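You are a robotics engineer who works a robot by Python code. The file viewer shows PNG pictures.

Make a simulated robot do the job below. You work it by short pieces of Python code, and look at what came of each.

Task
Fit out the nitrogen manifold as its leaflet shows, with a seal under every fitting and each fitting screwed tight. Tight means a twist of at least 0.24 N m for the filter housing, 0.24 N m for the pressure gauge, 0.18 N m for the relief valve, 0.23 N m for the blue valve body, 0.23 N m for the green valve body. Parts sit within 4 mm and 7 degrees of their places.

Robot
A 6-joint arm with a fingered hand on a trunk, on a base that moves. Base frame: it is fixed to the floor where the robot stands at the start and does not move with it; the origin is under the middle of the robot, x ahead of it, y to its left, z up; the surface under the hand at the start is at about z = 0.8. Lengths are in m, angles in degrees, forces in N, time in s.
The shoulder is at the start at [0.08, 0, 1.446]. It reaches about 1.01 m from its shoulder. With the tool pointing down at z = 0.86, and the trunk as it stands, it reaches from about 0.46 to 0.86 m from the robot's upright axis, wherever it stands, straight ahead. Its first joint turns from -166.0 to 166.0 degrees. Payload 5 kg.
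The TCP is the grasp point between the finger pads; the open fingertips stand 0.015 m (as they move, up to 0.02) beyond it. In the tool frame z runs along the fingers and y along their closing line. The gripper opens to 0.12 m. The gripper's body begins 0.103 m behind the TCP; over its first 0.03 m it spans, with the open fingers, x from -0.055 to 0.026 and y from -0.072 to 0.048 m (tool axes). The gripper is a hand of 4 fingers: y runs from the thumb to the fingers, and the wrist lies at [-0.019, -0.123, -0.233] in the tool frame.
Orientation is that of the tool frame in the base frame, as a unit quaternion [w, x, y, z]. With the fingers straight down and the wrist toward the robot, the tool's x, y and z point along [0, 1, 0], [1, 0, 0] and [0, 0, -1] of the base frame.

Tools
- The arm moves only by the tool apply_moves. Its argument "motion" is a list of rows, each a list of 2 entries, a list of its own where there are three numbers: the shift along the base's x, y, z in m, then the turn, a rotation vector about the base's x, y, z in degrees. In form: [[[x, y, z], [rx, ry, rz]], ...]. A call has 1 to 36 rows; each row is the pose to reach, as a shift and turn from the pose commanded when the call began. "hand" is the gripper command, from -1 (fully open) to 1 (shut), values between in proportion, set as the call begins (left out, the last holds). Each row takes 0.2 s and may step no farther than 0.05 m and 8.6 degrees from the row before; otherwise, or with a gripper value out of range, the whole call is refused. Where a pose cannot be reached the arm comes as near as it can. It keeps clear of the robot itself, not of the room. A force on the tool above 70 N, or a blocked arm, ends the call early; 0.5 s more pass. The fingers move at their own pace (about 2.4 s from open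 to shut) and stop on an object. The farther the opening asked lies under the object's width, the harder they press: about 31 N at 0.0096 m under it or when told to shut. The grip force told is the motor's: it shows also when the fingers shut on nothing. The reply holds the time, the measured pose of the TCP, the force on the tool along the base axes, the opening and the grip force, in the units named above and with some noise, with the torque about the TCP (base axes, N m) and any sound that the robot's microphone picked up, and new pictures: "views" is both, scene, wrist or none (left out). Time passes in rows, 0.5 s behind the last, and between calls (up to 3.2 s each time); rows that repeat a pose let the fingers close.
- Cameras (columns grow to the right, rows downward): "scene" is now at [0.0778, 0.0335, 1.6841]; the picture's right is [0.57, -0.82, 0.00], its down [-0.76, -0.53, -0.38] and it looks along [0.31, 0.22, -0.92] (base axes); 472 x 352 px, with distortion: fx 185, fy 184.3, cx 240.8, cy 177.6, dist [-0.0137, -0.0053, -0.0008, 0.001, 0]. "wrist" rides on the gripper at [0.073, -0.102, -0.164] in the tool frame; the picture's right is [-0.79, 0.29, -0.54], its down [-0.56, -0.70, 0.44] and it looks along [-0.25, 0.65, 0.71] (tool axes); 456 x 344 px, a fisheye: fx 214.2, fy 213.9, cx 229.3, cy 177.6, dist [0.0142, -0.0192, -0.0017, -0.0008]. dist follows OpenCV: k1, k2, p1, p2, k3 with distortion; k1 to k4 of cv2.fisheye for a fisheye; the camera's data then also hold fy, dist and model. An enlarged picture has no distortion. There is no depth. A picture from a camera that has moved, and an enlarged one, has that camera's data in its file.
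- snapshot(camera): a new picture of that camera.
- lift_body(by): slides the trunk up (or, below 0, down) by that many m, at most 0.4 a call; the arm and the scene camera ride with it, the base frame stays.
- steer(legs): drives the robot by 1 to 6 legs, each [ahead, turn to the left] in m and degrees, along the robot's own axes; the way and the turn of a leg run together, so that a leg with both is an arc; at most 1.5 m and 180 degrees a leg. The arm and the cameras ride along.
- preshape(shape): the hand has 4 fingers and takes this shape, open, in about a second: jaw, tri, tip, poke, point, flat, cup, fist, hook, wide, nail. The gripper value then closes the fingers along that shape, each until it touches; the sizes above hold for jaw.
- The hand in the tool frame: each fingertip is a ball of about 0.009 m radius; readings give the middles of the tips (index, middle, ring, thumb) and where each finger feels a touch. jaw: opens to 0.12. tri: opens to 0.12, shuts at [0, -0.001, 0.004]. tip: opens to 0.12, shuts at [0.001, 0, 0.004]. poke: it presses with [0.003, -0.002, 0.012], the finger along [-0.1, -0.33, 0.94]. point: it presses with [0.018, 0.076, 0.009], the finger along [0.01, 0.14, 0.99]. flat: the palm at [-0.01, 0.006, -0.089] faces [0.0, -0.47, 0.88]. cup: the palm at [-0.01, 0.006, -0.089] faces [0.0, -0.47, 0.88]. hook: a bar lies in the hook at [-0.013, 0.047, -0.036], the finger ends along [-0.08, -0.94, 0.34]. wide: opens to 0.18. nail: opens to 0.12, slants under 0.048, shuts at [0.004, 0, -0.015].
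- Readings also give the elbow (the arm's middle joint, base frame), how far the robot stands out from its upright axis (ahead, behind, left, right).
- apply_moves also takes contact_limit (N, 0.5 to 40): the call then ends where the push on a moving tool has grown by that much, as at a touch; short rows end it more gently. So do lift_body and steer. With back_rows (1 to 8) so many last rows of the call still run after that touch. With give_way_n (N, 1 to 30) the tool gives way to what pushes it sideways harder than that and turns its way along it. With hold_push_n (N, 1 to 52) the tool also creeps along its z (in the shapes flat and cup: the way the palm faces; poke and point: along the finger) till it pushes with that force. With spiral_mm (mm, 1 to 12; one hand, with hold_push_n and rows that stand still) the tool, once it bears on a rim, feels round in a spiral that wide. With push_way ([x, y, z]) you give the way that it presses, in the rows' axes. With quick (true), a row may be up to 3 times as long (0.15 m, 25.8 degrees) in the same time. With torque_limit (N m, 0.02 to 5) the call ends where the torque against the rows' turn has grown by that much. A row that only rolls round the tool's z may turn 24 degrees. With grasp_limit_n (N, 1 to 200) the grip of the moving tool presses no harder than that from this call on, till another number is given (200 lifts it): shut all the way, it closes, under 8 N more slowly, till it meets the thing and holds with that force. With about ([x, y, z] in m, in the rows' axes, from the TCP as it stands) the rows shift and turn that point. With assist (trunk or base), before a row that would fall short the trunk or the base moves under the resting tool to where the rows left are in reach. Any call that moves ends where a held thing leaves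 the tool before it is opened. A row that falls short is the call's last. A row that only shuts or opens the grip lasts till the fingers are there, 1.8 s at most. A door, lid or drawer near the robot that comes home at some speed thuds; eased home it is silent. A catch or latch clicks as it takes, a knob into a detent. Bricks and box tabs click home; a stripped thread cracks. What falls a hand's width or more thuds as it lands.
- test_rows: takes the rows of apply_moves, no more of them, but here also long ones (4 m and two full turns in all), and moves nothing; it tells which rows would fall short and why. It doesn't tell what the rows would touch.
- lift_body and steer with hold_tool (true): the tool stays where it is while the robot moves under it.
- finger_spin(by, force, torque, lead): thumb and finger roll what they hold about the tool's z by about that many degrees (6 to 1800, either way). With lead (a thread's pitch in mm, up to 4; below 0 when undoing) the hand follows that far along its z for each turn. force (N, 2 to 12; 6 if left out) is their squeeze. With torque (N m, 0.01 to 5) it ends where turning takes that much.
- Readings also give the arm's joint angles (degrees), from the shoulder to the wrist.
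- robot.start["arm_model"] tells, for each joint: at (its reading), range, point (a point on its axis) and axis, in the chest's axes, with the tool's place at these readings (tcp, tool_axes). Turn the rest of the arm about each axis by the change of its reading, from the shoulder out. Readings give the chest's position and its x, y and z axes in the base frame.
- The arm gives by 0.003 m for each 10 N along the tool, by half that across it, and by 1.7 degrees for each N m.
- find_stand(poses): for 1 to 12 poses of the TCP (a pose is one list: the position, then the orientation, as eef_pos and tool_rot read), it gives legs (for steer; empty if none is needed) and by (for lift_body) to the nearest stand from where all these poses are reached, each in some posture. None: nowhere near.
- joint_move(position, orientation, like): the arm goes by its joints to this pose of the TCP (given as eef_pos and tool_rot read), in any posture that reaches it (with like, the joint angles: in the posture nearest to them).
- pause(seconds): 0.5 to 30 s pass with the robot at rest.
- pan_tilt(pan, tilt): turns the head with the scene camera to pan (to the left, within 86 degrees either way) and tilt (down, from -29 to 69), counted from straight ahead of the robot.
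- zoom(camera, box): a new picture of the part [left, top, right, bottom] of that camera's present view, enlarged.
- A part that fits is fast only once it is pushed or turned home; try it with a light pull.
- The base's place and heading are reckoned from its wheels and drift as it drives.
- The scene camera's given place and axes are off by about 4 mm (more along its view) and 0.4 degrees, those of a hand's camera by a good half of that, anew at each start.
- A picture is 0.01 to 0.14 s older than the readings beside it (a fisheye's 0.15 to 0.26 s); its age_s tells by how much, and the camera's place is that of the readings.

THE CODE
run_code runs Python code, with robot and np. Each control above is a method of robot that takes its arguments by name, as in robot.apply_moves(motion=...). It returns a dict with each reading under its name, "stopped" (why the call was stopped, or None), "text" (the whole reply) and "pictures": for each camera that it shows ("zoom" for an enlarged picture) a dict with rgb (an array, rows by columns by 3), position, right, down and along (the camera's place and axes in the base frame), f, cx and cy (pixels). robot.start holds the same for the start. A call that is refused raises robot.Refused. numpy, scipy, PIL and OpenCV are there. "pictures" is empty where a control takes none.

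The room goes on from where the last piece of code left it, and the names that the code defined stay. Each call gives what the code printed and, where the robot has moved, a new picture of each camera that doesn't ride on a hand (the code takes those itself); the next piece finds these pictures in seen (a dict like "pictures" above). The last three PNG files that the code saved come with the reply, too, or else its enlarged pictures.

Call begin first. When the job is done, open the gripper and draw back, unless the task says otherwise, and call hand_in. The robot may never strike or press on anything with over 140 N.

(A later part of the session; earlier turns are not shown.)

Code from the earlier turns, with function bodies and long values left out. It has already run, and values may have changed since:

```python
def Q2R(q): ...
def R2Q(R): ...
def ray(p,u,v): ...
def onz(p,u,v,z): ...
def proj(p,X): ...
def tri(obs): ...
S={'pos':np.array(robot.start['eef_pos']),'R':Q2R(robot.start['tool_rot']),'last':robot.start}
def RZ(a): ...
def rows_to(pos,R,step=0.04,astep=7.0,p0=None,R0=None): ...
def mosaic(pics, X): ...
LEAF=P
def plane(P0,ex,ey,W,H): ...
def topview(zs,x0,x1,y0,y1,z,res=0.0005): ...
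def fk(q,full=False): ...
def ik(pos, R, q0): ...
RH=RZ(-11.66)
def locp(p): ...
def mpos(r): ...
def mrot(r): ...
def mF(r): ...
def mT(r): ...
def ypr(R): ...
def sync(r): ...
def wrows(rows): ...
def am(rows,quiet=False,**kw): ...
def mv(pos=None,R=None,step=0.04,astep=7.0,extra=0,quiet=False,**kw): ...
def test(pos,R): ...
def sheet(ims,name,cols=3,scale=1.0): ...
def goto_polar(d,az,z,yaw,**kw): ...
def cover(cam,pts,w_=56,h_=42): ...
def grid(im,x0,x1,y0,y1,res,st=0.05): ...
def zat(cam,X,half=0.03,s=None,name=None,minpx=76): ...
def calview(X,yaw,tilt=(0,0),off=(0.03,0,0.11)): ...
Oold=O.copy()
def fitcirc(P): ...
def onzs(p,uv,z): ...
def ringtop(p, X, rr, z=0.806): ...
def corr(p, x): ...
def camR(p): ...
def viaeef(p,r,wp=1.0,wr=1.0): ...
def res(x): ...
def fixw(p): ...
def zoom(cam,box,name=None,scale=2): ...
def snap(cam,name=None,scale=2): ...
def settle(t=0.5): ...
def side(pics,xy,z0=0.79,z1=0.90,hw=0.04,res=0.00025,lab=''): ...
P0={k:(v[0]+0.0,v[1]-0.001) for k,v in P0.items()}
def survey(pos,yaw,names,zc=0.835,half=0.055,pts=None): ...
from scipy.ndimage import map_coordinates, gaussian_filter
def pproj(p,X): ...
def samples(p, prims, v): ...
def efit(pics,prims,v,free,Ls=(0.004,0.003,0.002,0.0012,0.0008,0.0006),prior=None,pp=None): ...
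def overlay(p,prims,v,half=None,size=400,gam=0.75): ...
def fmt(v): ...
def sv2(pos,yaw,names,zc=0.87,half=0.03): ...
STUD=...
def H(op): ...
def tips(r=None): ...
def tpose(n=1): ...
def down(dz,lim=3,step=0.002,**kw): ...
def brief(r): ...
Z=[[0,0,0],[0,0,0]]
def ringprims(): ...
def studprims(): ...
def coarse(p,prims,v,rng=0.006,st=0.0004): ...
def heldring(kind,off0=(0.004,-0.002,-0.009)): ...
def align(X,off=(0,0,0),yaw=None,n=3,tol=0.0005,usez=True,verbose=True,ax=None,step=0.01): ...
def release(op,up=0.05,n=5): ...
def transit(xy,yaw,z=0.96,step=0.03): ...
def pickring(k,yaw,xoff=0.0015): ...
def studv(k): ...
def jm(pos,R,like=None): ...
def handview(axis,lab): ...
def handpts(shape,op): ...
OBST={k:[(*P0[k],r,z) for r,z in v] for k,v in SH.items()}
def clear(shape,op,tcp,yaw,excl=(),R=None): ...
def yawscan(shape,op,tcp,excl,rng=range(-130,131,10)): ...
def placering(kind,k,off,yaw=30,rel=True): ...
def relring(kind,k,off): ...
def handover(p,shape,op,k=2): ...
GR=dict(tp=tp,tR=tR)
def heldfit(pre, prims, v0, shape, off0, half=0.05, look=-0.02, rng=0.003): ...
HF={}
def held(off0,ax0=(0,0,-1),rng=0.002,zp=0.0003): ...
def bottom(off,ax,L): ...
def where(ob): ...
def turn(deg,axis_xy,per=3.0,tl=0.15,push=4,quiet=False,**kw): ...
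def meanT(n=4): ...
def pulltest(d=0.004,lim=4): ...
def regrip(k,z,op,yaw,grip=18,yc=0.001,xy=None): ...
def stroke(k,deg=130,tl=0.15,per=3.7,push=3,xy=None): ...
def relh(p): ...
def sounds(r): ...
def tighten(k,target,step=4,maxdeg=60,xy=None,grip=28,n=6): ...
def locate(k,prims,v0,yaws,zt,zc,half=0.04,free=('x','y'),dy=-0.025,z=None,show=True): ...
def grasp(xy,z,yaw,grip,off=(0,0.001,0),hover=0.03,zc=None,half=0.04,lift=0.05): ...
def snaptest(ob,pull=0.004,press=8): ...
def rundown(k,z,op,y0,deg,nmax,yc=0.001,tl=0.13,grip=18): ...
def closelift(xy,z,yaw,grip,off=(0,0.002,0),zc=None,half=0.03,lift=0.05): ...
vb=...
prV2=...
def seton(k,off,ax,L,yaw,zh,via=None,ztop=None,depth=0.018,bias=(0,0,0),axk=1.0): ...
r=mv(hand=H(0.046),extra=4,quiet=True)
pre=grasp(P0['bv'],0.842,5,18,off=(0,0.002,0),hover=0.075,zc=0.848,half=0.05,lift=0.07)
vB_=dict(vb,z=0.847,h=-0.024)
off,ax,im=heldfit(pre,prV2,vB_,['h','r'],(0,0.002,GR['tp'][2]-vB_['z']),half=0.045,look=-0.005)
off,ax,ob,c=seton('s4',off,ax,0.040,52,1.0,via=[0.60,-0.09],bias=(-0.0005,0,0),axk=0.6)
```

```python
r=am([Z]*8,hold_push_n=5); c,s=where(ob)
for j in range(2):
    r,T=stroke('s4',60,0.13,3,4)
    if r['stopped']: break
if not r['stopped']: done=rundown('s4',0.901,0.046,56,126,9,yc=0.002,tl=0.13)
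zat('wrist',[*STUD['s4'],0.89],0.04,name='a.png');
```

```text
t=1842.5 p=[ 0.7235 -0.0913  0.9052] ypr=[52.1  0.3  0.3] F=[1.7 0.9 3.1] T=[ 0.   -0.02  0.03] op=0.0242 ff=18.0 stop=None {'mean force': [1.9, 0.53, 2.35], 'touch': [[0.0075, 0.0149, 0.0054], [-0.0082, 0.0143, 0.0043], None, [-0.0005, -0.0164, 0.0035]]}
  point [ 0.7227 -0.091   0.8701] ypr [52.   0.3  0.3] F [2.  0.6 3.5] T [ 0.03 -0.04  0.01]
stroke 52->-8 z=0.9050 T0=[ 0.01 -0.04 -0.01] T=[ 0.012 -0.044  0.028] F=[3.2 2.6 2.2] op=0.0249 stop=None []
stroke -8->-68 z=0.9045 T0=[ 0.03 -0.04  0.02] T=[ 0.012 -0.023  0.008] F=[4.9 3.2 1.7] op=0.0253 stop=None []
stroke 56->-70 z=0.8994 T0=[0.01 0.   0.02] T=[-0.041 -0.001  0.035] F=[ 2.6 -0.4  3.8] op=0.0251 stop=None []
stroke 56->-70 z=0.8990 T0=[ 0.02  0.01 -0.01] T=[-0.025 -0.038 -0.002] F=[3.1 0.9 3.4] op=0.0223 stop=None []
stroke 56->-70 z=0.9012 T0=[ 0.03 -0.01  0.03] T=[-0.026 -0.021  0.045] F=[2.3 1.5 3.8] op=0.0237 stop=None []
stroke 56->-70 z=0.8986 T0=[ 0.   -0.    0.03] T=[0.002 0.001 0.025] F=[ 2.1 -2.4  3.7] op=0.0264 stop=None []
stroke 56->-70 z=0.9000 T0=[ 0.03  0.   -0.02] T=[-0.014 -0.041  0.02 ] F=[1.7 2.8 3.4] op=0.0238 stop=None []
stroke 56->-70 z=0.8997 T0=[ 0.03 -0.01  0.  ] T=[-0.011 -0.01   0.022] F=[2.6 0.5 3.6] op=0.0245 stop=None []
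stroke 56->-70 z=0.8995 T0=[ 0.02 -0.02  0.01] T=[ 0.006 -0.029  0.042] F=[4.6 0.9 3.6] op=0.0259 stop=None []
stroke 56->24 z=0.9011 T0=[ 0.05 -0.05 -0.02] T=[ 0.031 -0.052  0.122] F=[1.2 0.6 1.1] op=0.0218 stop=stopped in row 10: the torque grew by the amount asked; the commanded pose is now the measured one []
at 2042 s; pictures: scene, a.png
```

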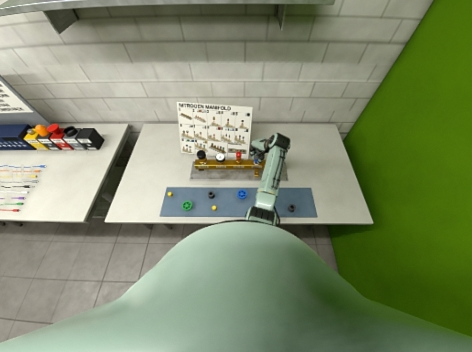

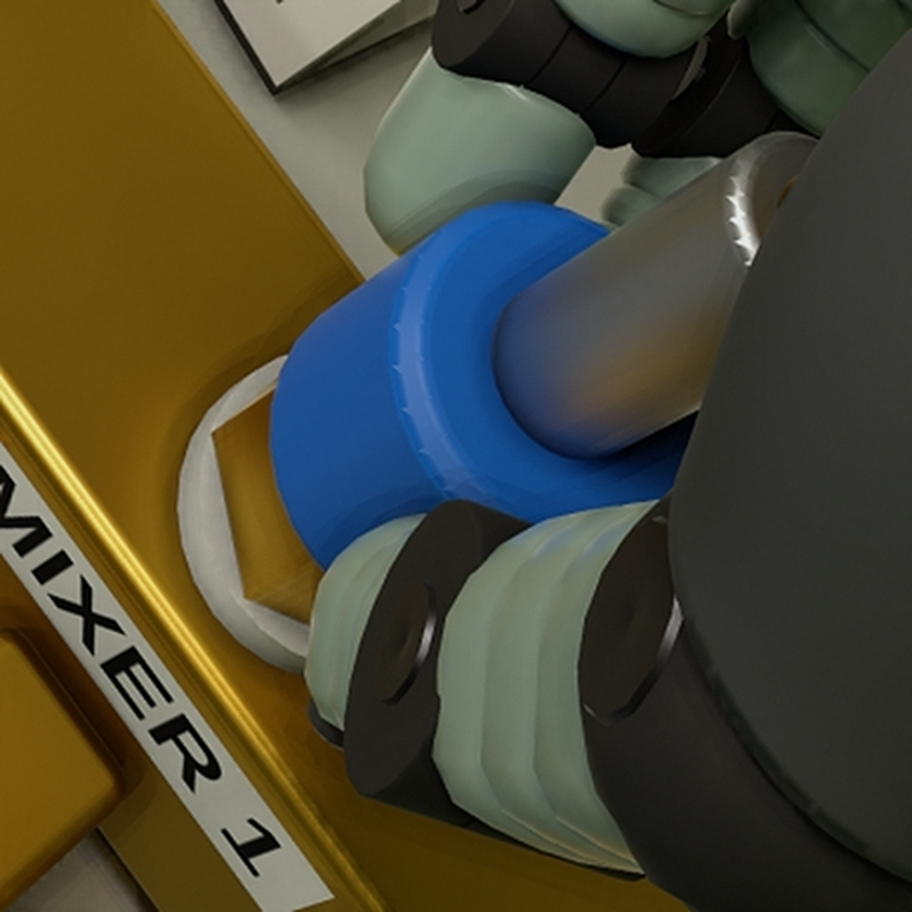

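```python
log=tighten('s4',0.30,4,64)
zat('wrist',[*STUD['s4'],0.89],0.04,name='a.png');
```

```text
yaw 20.2 T=0.141 first=0.15 last3=0.15 F=[ 2.4 -0.1  0.4] ff=28.2 []
  yaw 16.1 T=0.166 first=0.15 last3=0.17 F=[2.7 0.8 0.4] ff=28.1 []
  yaw 12.3 T=0.220 first=0.25 last3=0.22 F=[-0.4  0.7  0.3] ff=28.5 []
  yaw 8.3 T=0.214 first=0.22 last3=0.21 F=[-0.5  0.4  0.4] ff=27.3 []
  yaw 4.5 T=0.260 first=0.27 last3=0.27 F=[0.2 1.6 0. ] ff=28.4 []
  yaw 0.5 T=0.293 first=0.27 last3=0.28 F=[ 2.6  1.9 -0.5] ff=28.3 []
  yaw -3.7 T=0.317 first=0.29 last3=0.32 F=[ 3.1  1.7 -0.1] ff=27.6 []
at 2075 s; pictures: scene, a.png
```

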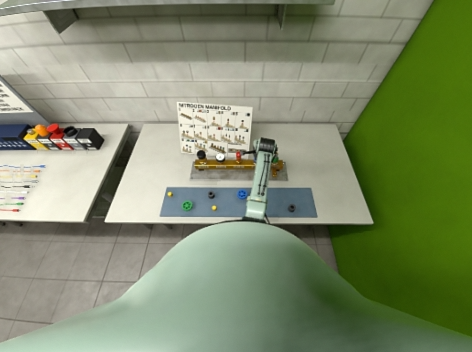

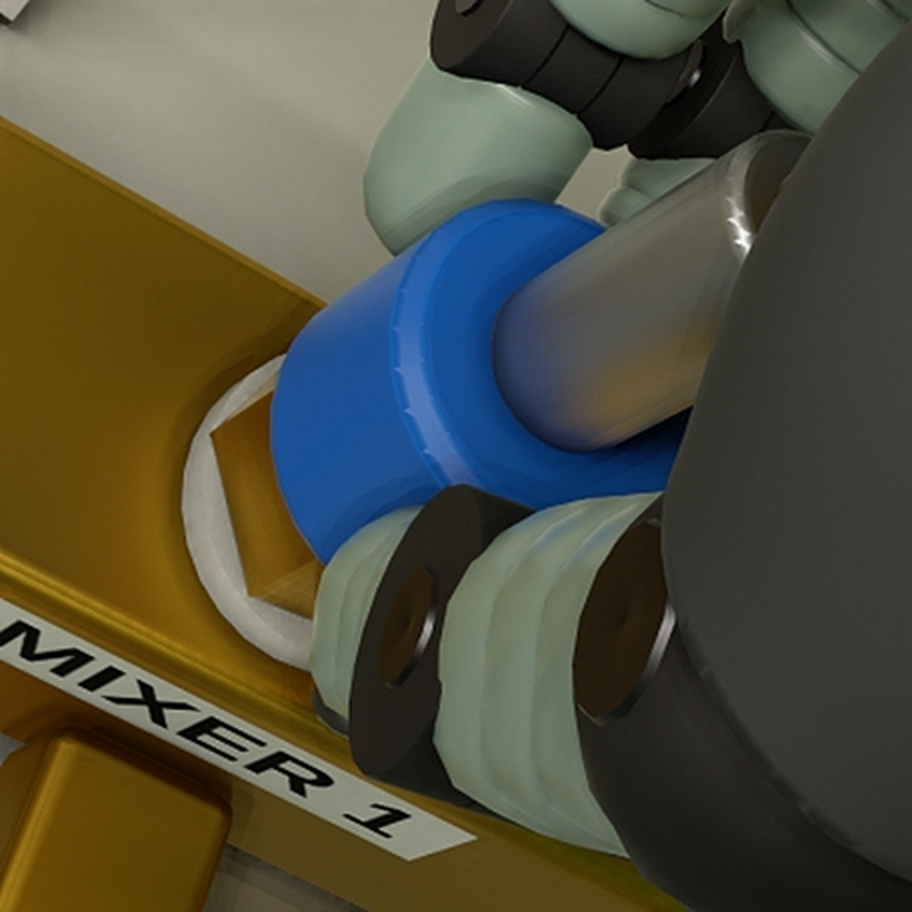

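```python
r=mv(hand=H(0.046),extra=4,quiet=True); print('zero',meanT(6),sounds(r))
am([[[0,0,0.01*k],[0,0,0]] for k in range(1,11)],True)
OBST['V4']=[(*STUD['s4'],0.0175,0.908),(*STUD['s4'],0.008,0.945),(*STUD['s4'],0.004,0.96)]
prS=[('s','r',-0.020,-0.003),('s','rs',0.005,0.028),('c','rs',0.001,110,250),('s','rp',0.040,0.047),('c','r','h',100,260),('c','rp','hs',110,250),('c','rp','hp',-80,80)]
W0=dict(z=0.9065,r=0.0163,rs=0.0079,rp=0.0039,h=-0.024,hs=0.037,hp=0.0505)
ims=[];VS={}
for k,yaws in(('s4',(-50,40)),('s5',(40,-55))):
    v,pics,im=locate(k,prS,dict(W0,x=STUD[k][0],y=STUD[k][1]),yaws,1.0,0.925,half=0.045,free=('x','y','z','hs','hp','rp'),dy=-0.04); ims+=im; VS[k]=v
sheet(ims,'a.png',cols=4,scale=0.9)
```

```text
zero (array([-0.0098, -0.002 , -0.005 ]), array([0.0594, 0.1739, 0.0433])) []
s4 z=0.9036 r=16.3 rs=7.9 rp=4.0 h=-24.0 hs=37.4 hp=48.4 x=0.7234 y=-0.0909 err=0.100
s5 z=0.9054 r=16.3 rs=7.9 rp=4.0 h=-24.0 hs=36.6 hp=48.6 x=0.7221 y=-0.1912 err=0.136
at 2095 s; pictures: scene, a.png
```

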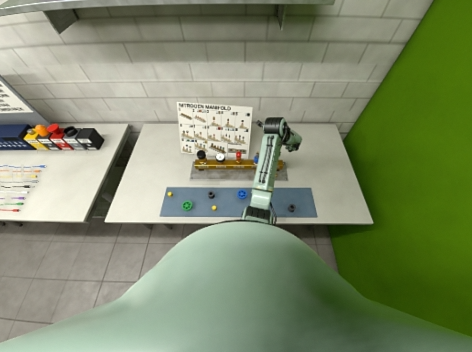

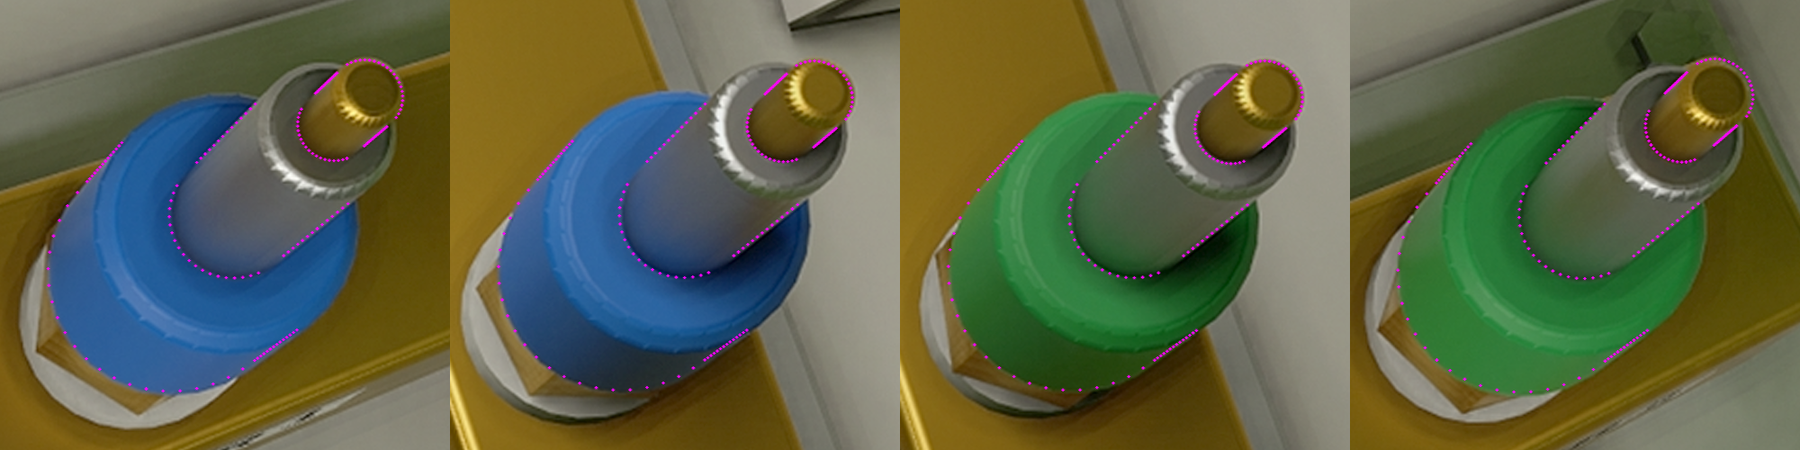

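```python
STUD['v4']=(0.7229,-0.0906); STUD['v5']=(0.7217,-0.1908)
prL=[('c','r',0,-180,180),('s','r',-0.027,-0.002),('c','ri',-0.0007,-70,70),('c','r','h',100,260)]
prL2=[('c','r',0,0,175),('s','r',-0.027,-0.002,(1,)),('c','ri',-0.0007,0,70),('c','r','h',100,170)]
def picksleeve(k,yaws,yaw):
    v,pics,ims=locate(k,prL,dict(x=P0[k][0],y=P0[k][1],z=0.8375,r=0.0169,ri=0.0086,h=-0.030),yaws,0.895,0.825,half=0.035,free=('x','y','z','r','h'))
    P0[k]=(v['x'],v['y'])
    print(clear('tri',0.046,[*P0[k],0.829],yaw,(k,)))
    pre=grasp(P0[k],0.829,yaw,12,off=(0,0.002,0),zc=0.825,half=0.035)
    v=dict(v,z=0.8375)
    off,ax,im=heldfit(pre,prL2,v,['h'],(0,0.002,GR['tp'][2]-v['z']),half=0.035,look=-0.012)
    sheet(ims+[HF['pre'],im],'b.png',cols=4,scale=0.9); OBST.pop(k)
    return off,ax
off,ax=picksleeve('sB',(-70,15),-20)
assert np.hypot(*ax[:2])<0.08
off,ax,ob,c=seton('v5',off,ax,0.0305,10,1.02,via=[0.6,-0.22],ztop=0.9475,depth=0.036)
```

```text
sB x=0.4626 y=-0.2585 z=0.8386 r=16.9 ri=8.6 h=-29.9 err=0.079
(np.float64(0.19711599019389203), 'V5')
aligned [ 0.4629 -0.2585  0.8286] err mm [ 0.4 -0.  -0.4] [-20.14   0.07   0.23]
t=2112.9 p=[ 0.4612 -0.2571  0.8284] ypr=[-20.2  -0.1   0.4] F=[ 0.7 -0.8 -1. ] T=[ 0.01 -0.02 -0.02] op=0.0276 ff=8.6 stop=None {'mean force': [0.18, 0.05, 0.07], 'touch': [[0.0066, 0.013, 0.0038], [-0.0095, 0.0128, 0.0043], None, [-0.0013, -0.0179, 0.0033]]}
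t=2115.9 p=[ 0.4599 -0.2595  0.8779] ypr=[-20.2  -0.1   0.4] F=[ 0.   0.3 -1. ] T=[-0.01 -0.02 -0.04] op=0.0275 ff=8.3 stop=None {'mean force': [-0.02, 0.0, -0.1], 'touch': [[0.007, 0.0122, 0.0038], [-0.0103, 0.0133, 0.0047], None, [-0.0022, -0.018, 0.0025]]}
pre x=0.4629 y=-0.2584 z=0.8375 r=16.9 ri=8.6 h=-30.1 err=0.032
held top [ 0.4593 -0.2594  0.8871] world tilt deg [ 0.8 -1.1] err 0.036 | tool off mm [-0.6 -0.4 -9. ] tilt deg [-0.5  1.1]
held top [ 0.721  -0.1915  0.9977] world tilt deg [0.3 0.6] err 0.032 | tool off mm [-0.6 -0.8 -9.1] tilt deg [0.7 0.1]
bottom in tool [-0.001  -0.0008  0.0214]
aligned [ 0.7207 -0.1907  0.9535] err mm [-1.   0.1  1. ] [10.14  0.05  0.09]
t=2135.9 p=[ 0.7216 -0.1879  0.938 ] ypr=[10.2  0.1  0.1] F=[ 0.4  1.5 -0.4] T=[-0.   -0.03 -0.03] op=0.0259 ff=11.9 stop=None {'touch': [[0.0071, 0.0124, 0.0038], [-0.0111, 0.013, 0.0041], None, [-0.0014, -0.0169, 0.0028]]}
  point [ 0.7217 -0.1895  0.917 ] ypr [10.1  0.1  0.2] F [-0.2  0.  -0.2] T [-0.02 -0.02  0.  ]
[]
at 2136 s; pictures: scene, b.png, a.png
```

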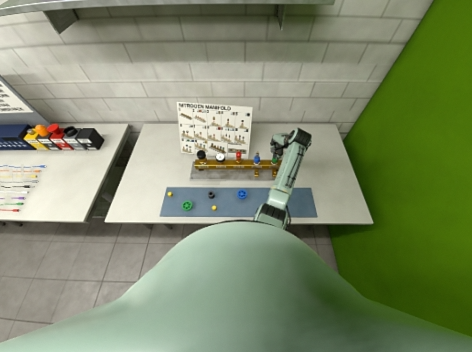

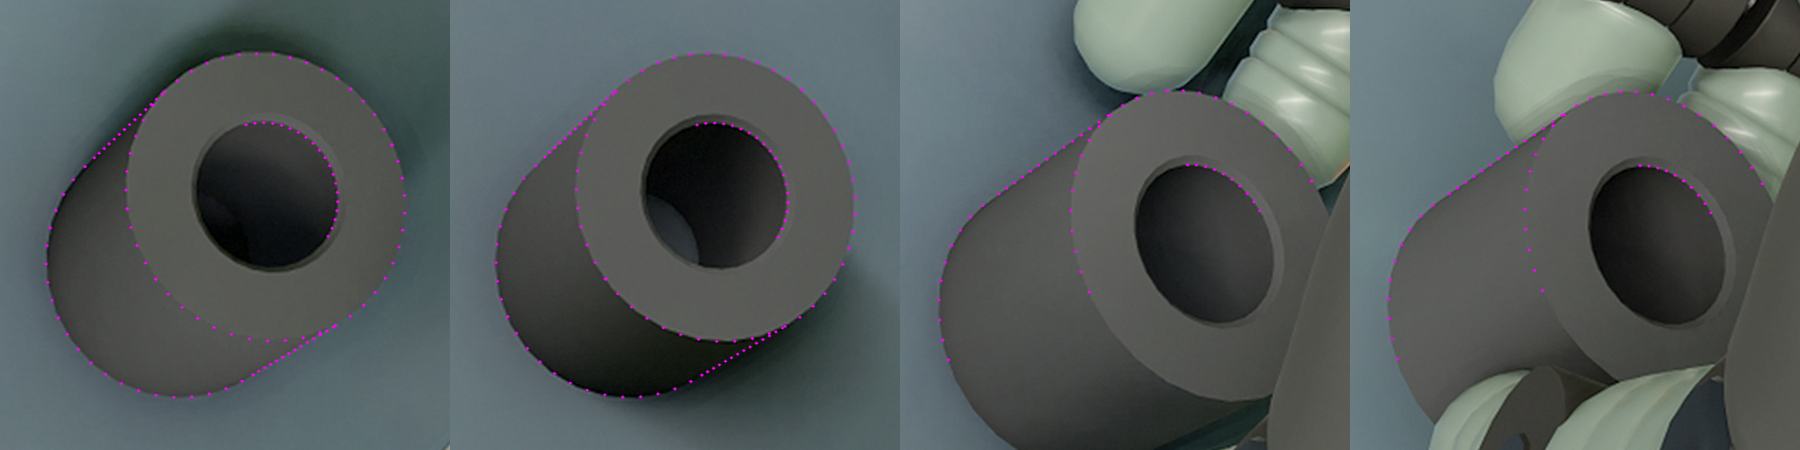

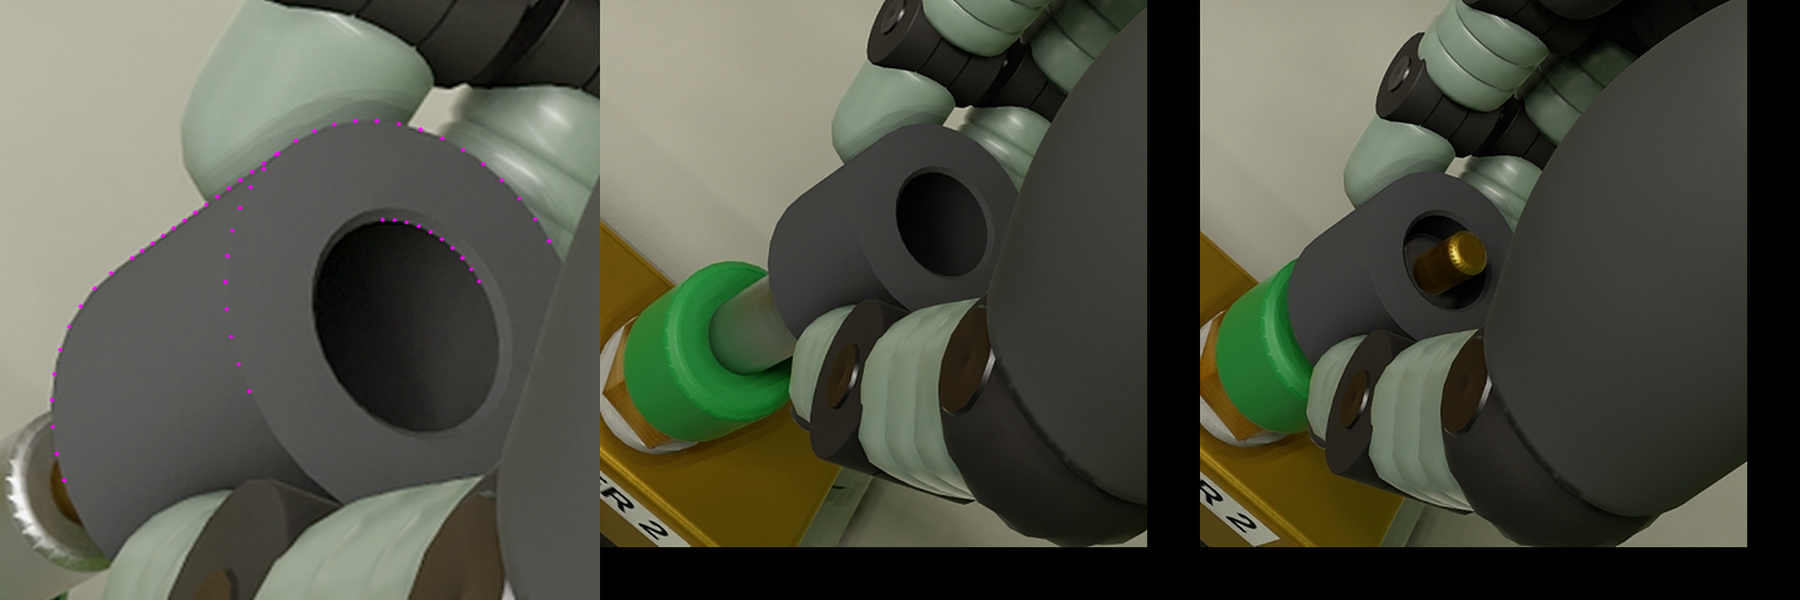

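```python
r=down(0.015,4,0.001); c,s=where(ob); print(sounds(r))
r=am([Z]*8,True,hold_push_n=5); c,s=where(ob); print(sounds(r))
assert c[2]<0.9095
r=am([Z]*5,True,hold_push_n=1)
release(0.046,0.08)
OBST['V5']=[(*STUD['s5'],0.0175,0.938),(*STUD['s5'],0.004,0.957)]
mv(S['pos']+RZ(10).apply([0,-0.04,0]),quiet=True); tp,tR,s=tpose(); zat('wrist',[*STUD['s5'],0.915],0.045,s,'c.png')
transit([0.6,-0.05],0,z=1.02)
off,ax=picksleeve('sA',(-40,55),10)
assert np.hypot(*ax[:2])<0.08
off,ax,ob,c=seton('v4',off,ax,0.0305,10,1.02,via=[0.6,-0.05],ztop=0.9475,depth=0.036)
```

```text
t=2140.1 p=[ 0.7231 -0.1879  0.9264] ypr=[10.2  0.1  0.1] F=[0.1 0.3 0.7] T=[-0.01 -0.    0.01] op=0.026 ff=11.9 stop=stopped in row 15: the force on the tool changed by as much as was ask {'touch': [[0.0079, 0.0115, 0.0041], [-0.0112, 0.0123, 0.0036], None, [-0.0025, -0.017, 0.0028]]}
  point [ 0.7222 -0.1898  0.9048] ypr [10.1  0.   0.1] F [-0.   0.3  1. ] T [ 0.01 -0.03  0.02]
[]
  point [ 0.7222 -0.1899  0.9041] ypr [10.1  0.1  0.1] F [-0.4  0.5  4.3] T [ 0.03  0.05 -0.03]
[]
sA x=0.5409 y=0.1559 z=0.8365 r=17.0 ri=8.6 h=-30.2 err=0.114
(np.float64(0.01431195488729565), 'yB')
aligned [0.5415 0.1549 0.8288] err mm [ 0.6 -1.1 -0.2] [10.03 -0.16  0.16]
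t=2173.9 p=[0.5394 0.1547 0.8288] ypr=[10.  -0.2  0.1] F=[ 0.4 -0.   0.2] T=[ 0.    0.   -0.02] op=0.0229 ff=10.5 stop=None {'mean force': [0.01, -0.08, 0.33], 'touch': [[0.0108, 0.0132, 0.005], [-0.0078, 0.0114, 0.0041], None, [0.0011, -0.017, 0.0042]]}
t=2177.0 p=[0.539  0.1558 0.8777] ypr=[10.  -0.2  0.1] F=[ 0.8 -0.3  0.3] T=[-0.01  0.04  0.03] op=0.0228 ff=12.2 stop=None {'mean force': [-0.26, -0.09, -0.06], 'touch': [[0.0115, 0.013, 0.0056], [-0.0066, 0.0117, 0.0063], None, [0.0025, -0.0172, 0.0024]]}
pre x=0.5416 y=0.1556 z=0.8375 r=17.0 ri=8.6 h=-30.2 err=0.030
held top [0.5389 0.1582 0.8868] world tilt deg [1.2 1.2] err 0.023 | tool off mm [ 2.8  0.5 -8.7] tilt deg [1.2 1.3]
held top [ 0.7219 -0.0892  0.9974] world tilt deg [1.4 0.3] err 0.016 | tool off mm [ 2.4  0.4 -8.7] tilt deg [-0.   1.3]
bottom in tool [ 0.0024 -0.0003  0.0218]
aligned [ 0.7219 -0.0899  0.9525] err mm [-1.   0.7  0. ] [10.15  1.2   0.42]
t=2197.7 p=[ 0.7229 -0.093   0.9385] ypr=[9.6 1.2 0.3] F=[2.3 0.8 0.9] T=[-0.01 -0.    0.02] op=0.0215 ff=12.1 stop=None {'touch': [[0.0099, 0.0143, 0.0055], [-0.0087, 0.0123, 0.0048], None, [0.0018, -0.0159, 0.0041]]}
  point [ 0.7228 -0.0914  0.9174] ypr [9.6 1.2 0.3] F [2.3 0.7 0.7] T [-0.02 -0.   -0.03]
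[]
at 2198 s; pictures: scene, c.png, b.png, a.png
```

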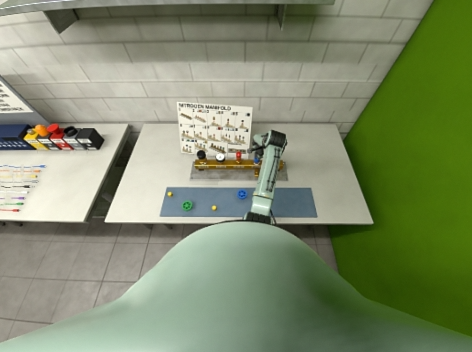

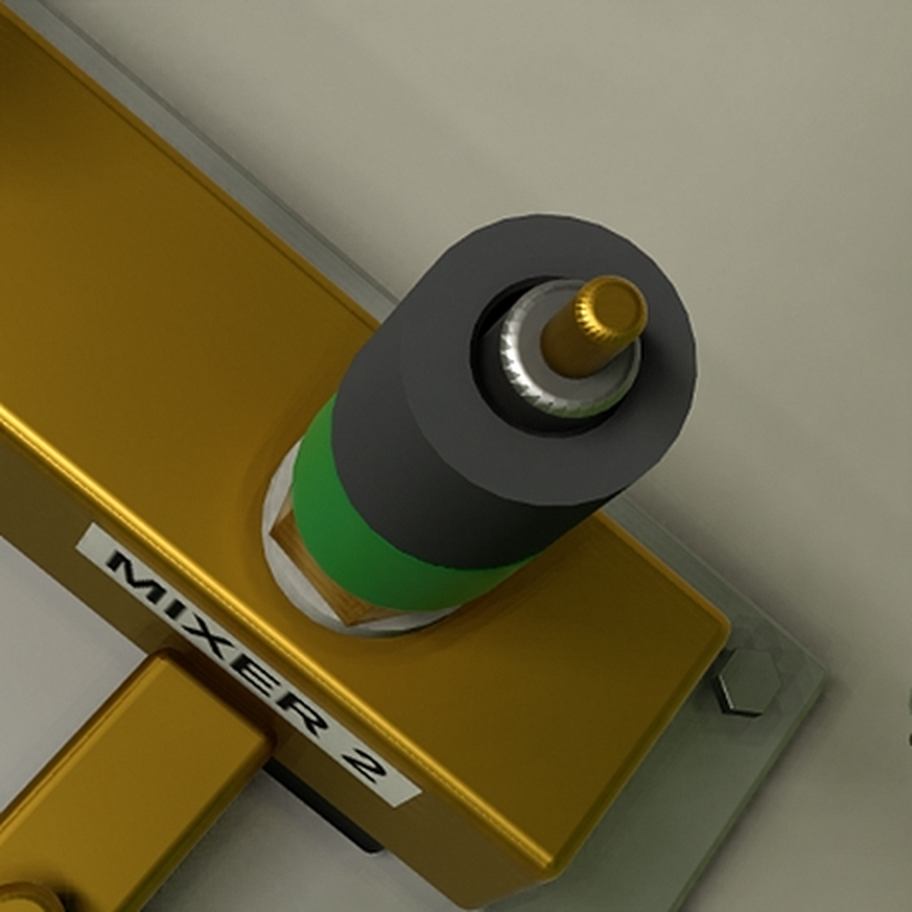

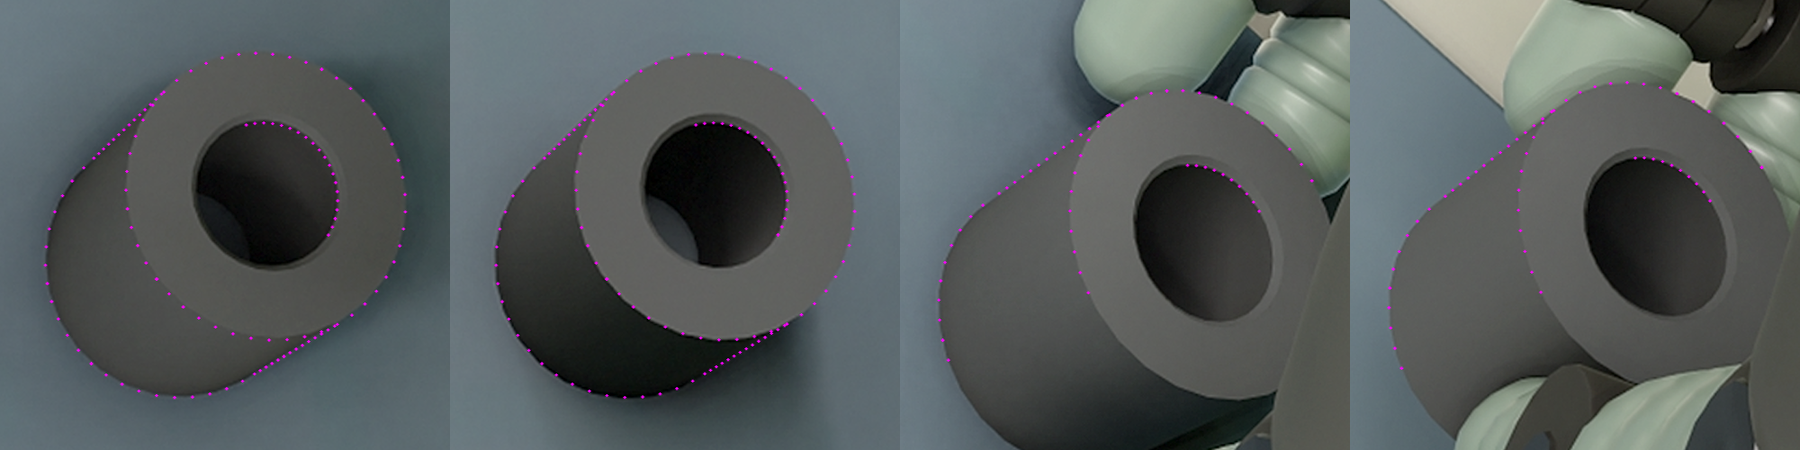

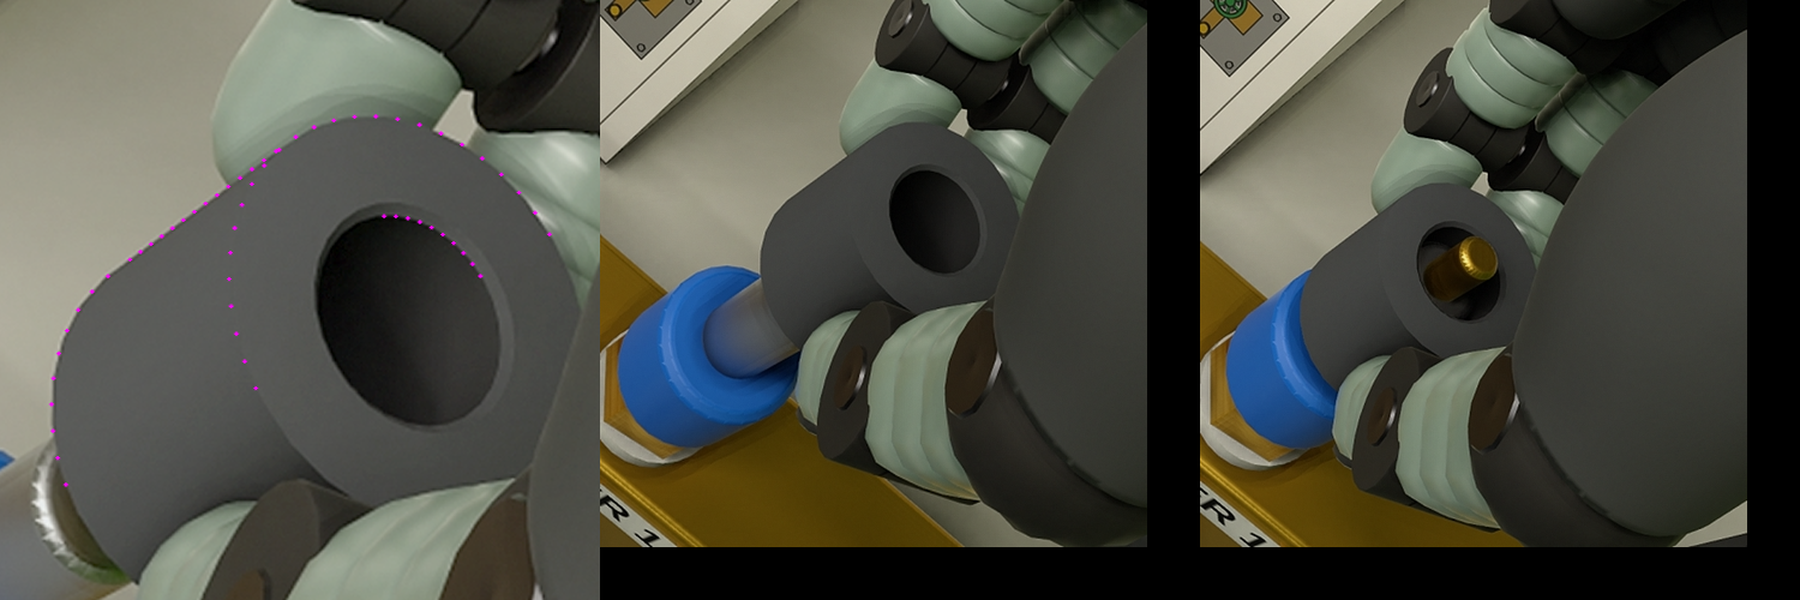

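```python
r=down(0.015,4,0.001); c,s=where(ob); print(sounds(r))
r=am([Z]*8,True,hold_push_n=5); c,s=where(ob); print(sounds(r))
assert c[2]<0.908
r=am([Z]*5,True,hold_push_n=1)
release(0.046,0.08)
OBST['V4']=[(*STUD['s4'],0.0175,0.938),(*STUD['s4'],0.004,0.957)]
mv(S['pos']+RZ(10).apply([0,-0.04,0]),quiet=True); tp,tR,s=tpose(); c_=zat('wrist',[*STUD['s4'],0.915],0.045,s)
mv(hand=H(0.066),extra=2,quiet=True)
prW=[('c','r',0,-180,180),('c','ri',0,-180,180),('c','r','h',100,260),('c','rh','hh',-90,90)]
v,pics,ims=locate('bw',prW,dict(x=P0['bw'][0],y=P0['bw'][1],z=0.822,r=0.026,ri=0.019,h=-0.014,rh=0.008,hh=0.0),(-55,45),0.885,0.815,half=0.04,free=('x','y','z','r','ri','h','rh','hh'))
sheet([c_]+ims,'a.png',scale=1.2)
```

```text
t=2202.0 p=[ 0.7221 -0.0934  0.9265] ypr=[9.6 1.2 0.3] F=[1.4 0.2 1.6] T=[ 0.   -0.02  0.02] op=0.0216 ff=11.9 stop=stopped in row 15: the force on the tool changed by as much as was ask {'touch': [[0.0098, 0.0136, 0.0049], [-0.0083, 0.012, 0.0045], None, [0.0018, -0.0159, 0.0041]]}
  point [ 0.7226 -0.0909  0.9052] ypr [9.6 1.2 0.3] F [1.2 0.  1.4] T [-0.01  0.02  0.  ]
[]
  point [ 0.7222 -0.0904  0.9044] ypr [9.5 1.3 0.4] F [2.  0.3 5.3] T [ 0.02  0.   -0.03]
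[]
bw x=0.5446 y=-0.0075 z=0.8255 r=26.0 ri=19.0 h=-10.6 rh=8.8 hh=0.6 err=0.181
at 2221 s; pictures: scene, a.png
```

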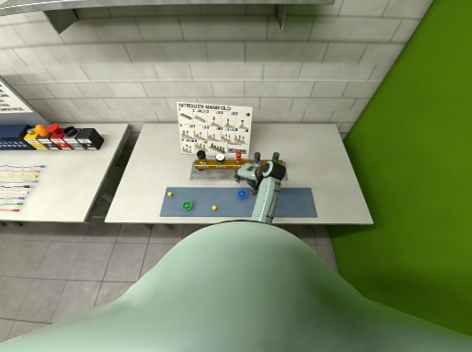

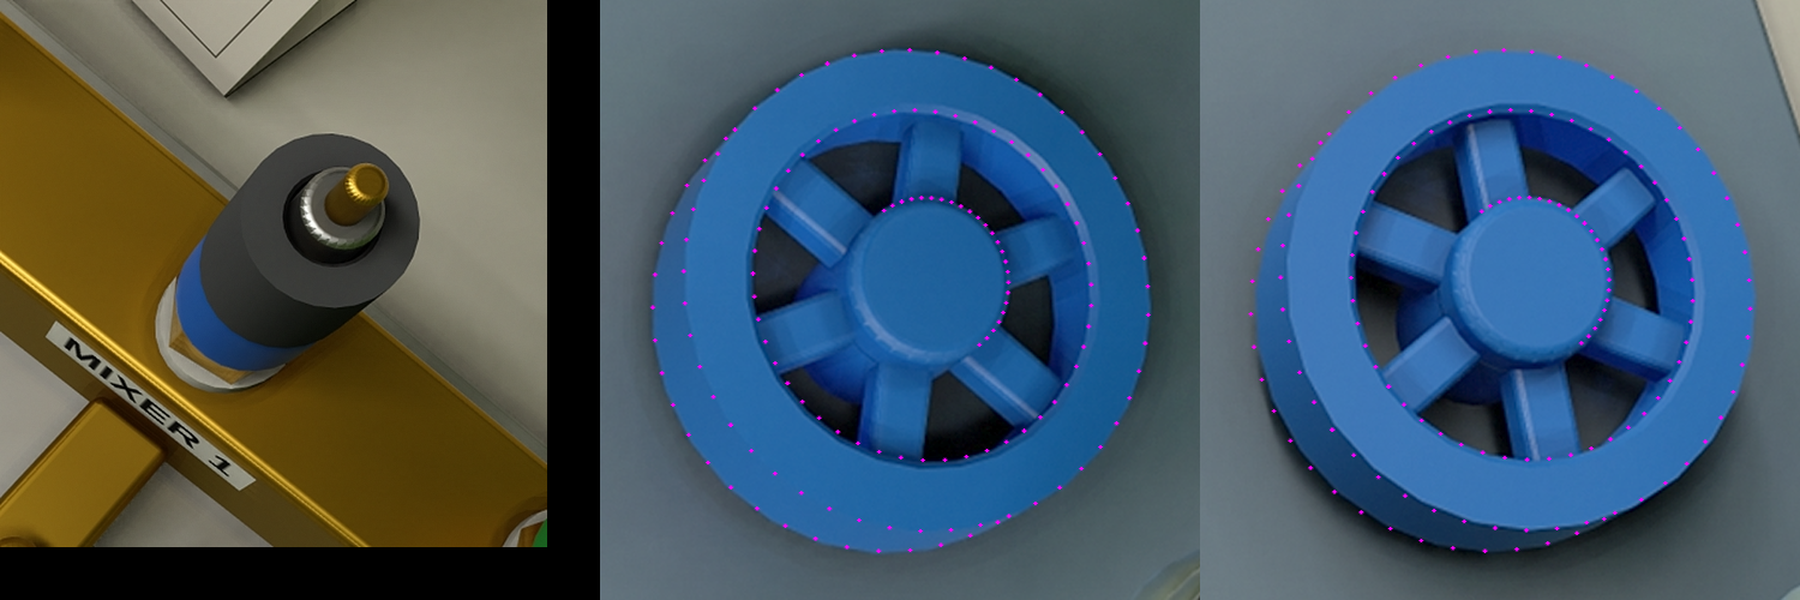

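```python
P0['bw']=(v['x'],v['y']); vW=v; picW=pics
transit([0.68,-0.06],15,z=1.02)
tp,tR,s=tpose()
LF=RH.inv().apply(LEAF-Oold)+[0.0358,0.0017,0]
def lp(a,b): return LF[0]+a*(LF[1]-LF[0])+b*(LF[3]-LF[0])
zs=[zat('wrist',lp(a,b),0.03,s) for a in(0.6,0.72,0.84,0.93) for b in(0.78,0.88)]
im=mosaic(zs,plane(lp(0.52,0.68),lp(1.0,0.68)-lp(0.52,0.68),lp(0.52,1.0)-lp(0.52,0.68),1600,770)); 
t=topview([picW[0]],P0['bw'][0]-0.03,P0['bw'][0]+0.03,P0['bw'][1]-0.03,P0['bw'][1]+0.03,0.8235,0.00015)
sheet([im],'a.png'); sheet([t],'b.png')
```

```text
at 2225 s; pictures: scene, a.png, b.png
```

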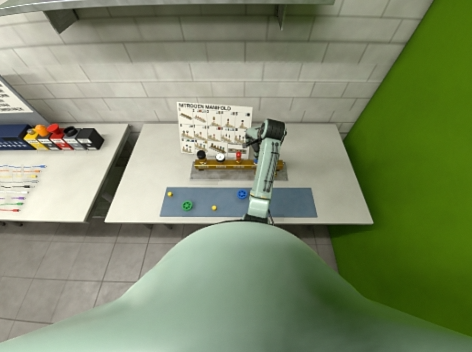

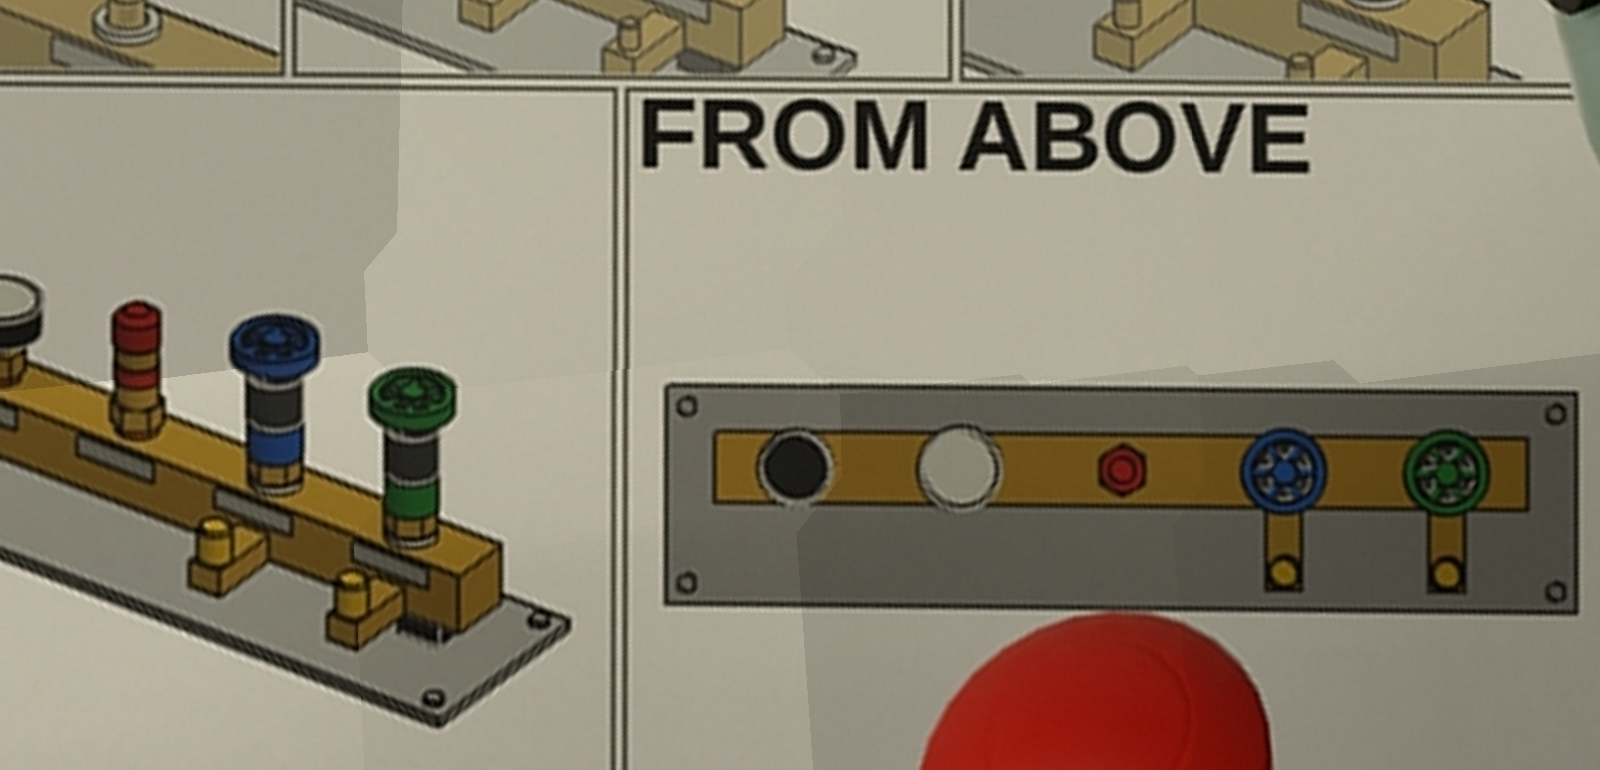

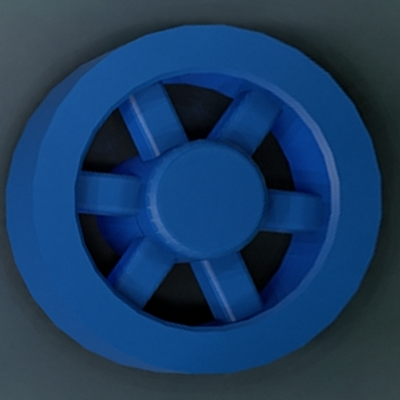

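```python
def spokeang(p,v):
    # angle (deg, ccw, mod 60) of spokes relative to y axis
    a=np.radians(np.arange(0,360,1.0)); out=0
    im=np.array(p['rgb']).astype(np.float32).max(2)
    for rr in(0.012,0.0135,0.015):
        X=np.c_[v['x']-rr*np.sin(a),v['y']+rr*np.cos(a),np.full(360,v['z']-0.003)]; uv=pproj(p,X)
        out=out+map_coordinates(im,[uv[:,1],uv[:,0]],order=1)
    c=(out*np.exp(6j*a)).sum(); return np.degrees(np.angle(c))/6
print([spokeang(p,vW) for p in picW])
print(clear('tri',0.066,[*P0['bw'],0.825],0,('bw',)))
transit(P0['bw'],0,z=1.0)
pre=grasp(P0['bw'],0.8255,0,14,off=(0,0.001,0),zc=0.82,half=0.04)
prW2=[('c','r',0,0,175),('c','ri',0,0,190),('c','r','h',100,165),('c','rh','hh',-30,90)]
off,ax,im=heldfit(pre,prW2,dict(vW),['h','hh'],(0,0.002,GR['tp'][2]-vW['z']),half=0.04,look=-0.005)
sheet([HF['pre'],im],'a.png',scale=1.2)
```

```text
[np.float64(-5.221566454958034), np.float64(-5.89280409434942)]
(np.float64(0.09113898722585612), 'R')
aligned [ 0.5442 -0.0072  0.8257] err mm [-0.4  0.3  0.2] [-0.25 -0.    0.28]
t=2239.3 p=[ 0.5432 -0.0077  0.8261] ypr=[-0.3 -0.1  0.2] F=[-0.1  0.1  0.1] T=[-0.   -0.03  0.01] op=0.0423 ff=13.7 stop=None {'mean force': [-0.03, -0.01, 0.11], 'touch': [[0.0107, 0.0228, 0.005], [-0.0091, 0.0221, 0.0047], None, [0.0002, -0.0258, 0.0028]]}
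t=2242.3 p=[ 0.5425 -0.0079  0.8746] ypr=[-0.3 -0.1  0.2] F=[-0.8 -0.5 -0.6] T=[0.02 0.01 0.02] op=0.0429 ff=14.1 stop=None {'mean force': [-0.17, 0.39, -0.43], 'touch': [[0.01, 0.0224, 0.0045], [-0.0094, 0.0221, 0.0055], None, [0.0001, -0.0262, 0.002]]}
pre x=0.5444 y=-0.0066 z=0.8255 r=26.0 ri=19.0 h=-10.1 rh=8.8 hh=0.8 err=0.131
held top [ 0.542  -0.007   0.8744] world tilt deg [-0.3 -0.5] err 0.111 | tool off mm [ 0.7 -0.3  0.1] tilt deg [-0.2 -0.3]
at 2243 s; pictures: scene, a.png
```

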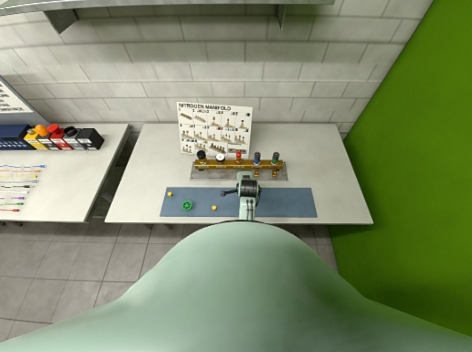

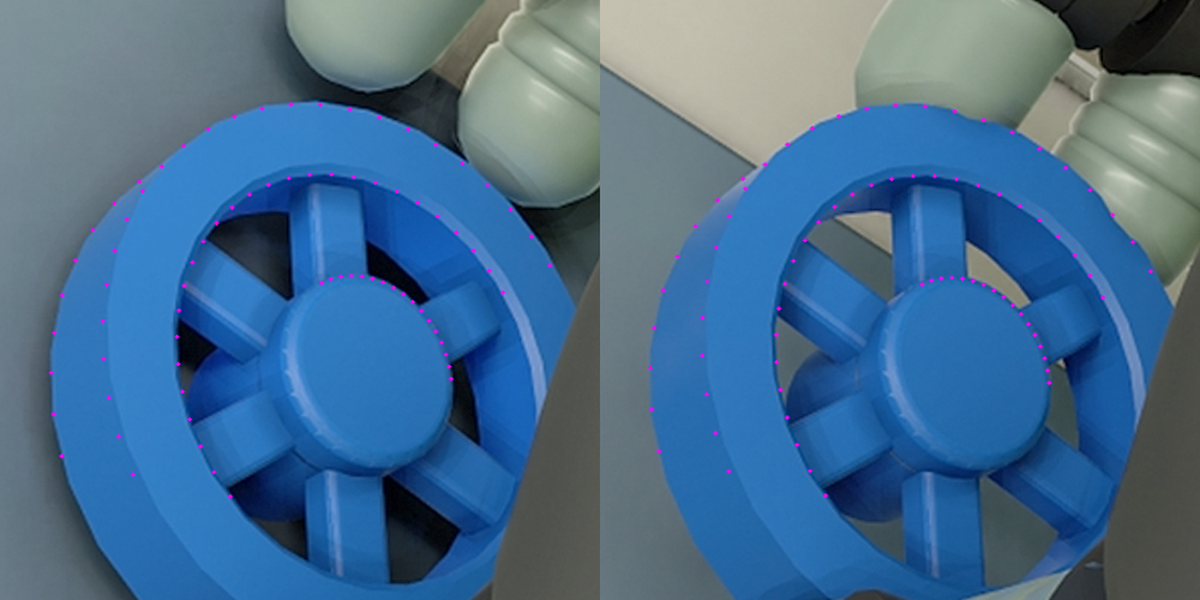

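```python
OBST.pop('bw'); STUD['v4']=(0.7226,-0.0907); STUD['v5']=(0.7219,-0.1904)
off,ax,ob,c=seton('v4',off,ax,0.0185,4.5,1.02,ztop=0.954,depth=0.021)
```

```text
held top [ 0.7227 -0.0901  0.9923] world tilt deg [-0.3 -0.6] err 0.108 | tool off mm [ 1.2 -0.4  0.2] tilt deg [-0.8 -0.2]
bottom in tool [ 0.0014 -0.0003  0.0187]
aligned [ 0.7226 -0.091   0.9586] err mm [ 0.  -0.3 -0.4] [ 4.35 -0.14  0.04]
t=2256.3 p=[ 0.7233 -0.0915  0.9583] ypr=[ 4.4 -0.2 -0. ] F=[-0.1 -0.   0.7] T=[0.01 0.   0.  ] op=0.0418 ff=14.4 stop=None {'touch': [[0.0098, 0.0239, 0.005], [-0.009, 0.0228, 0.0051], None, [0.0008, -0.0255, 0.0021]]}
  point [ 0.723  -0.0901  0.9395] ypr [ 4.4 -0.1  0.1] F [0.6 0.1 2.3] T [ 0.03 -0.04  0.01]
[]
at 2257 s; pictures: scene, a.png
```

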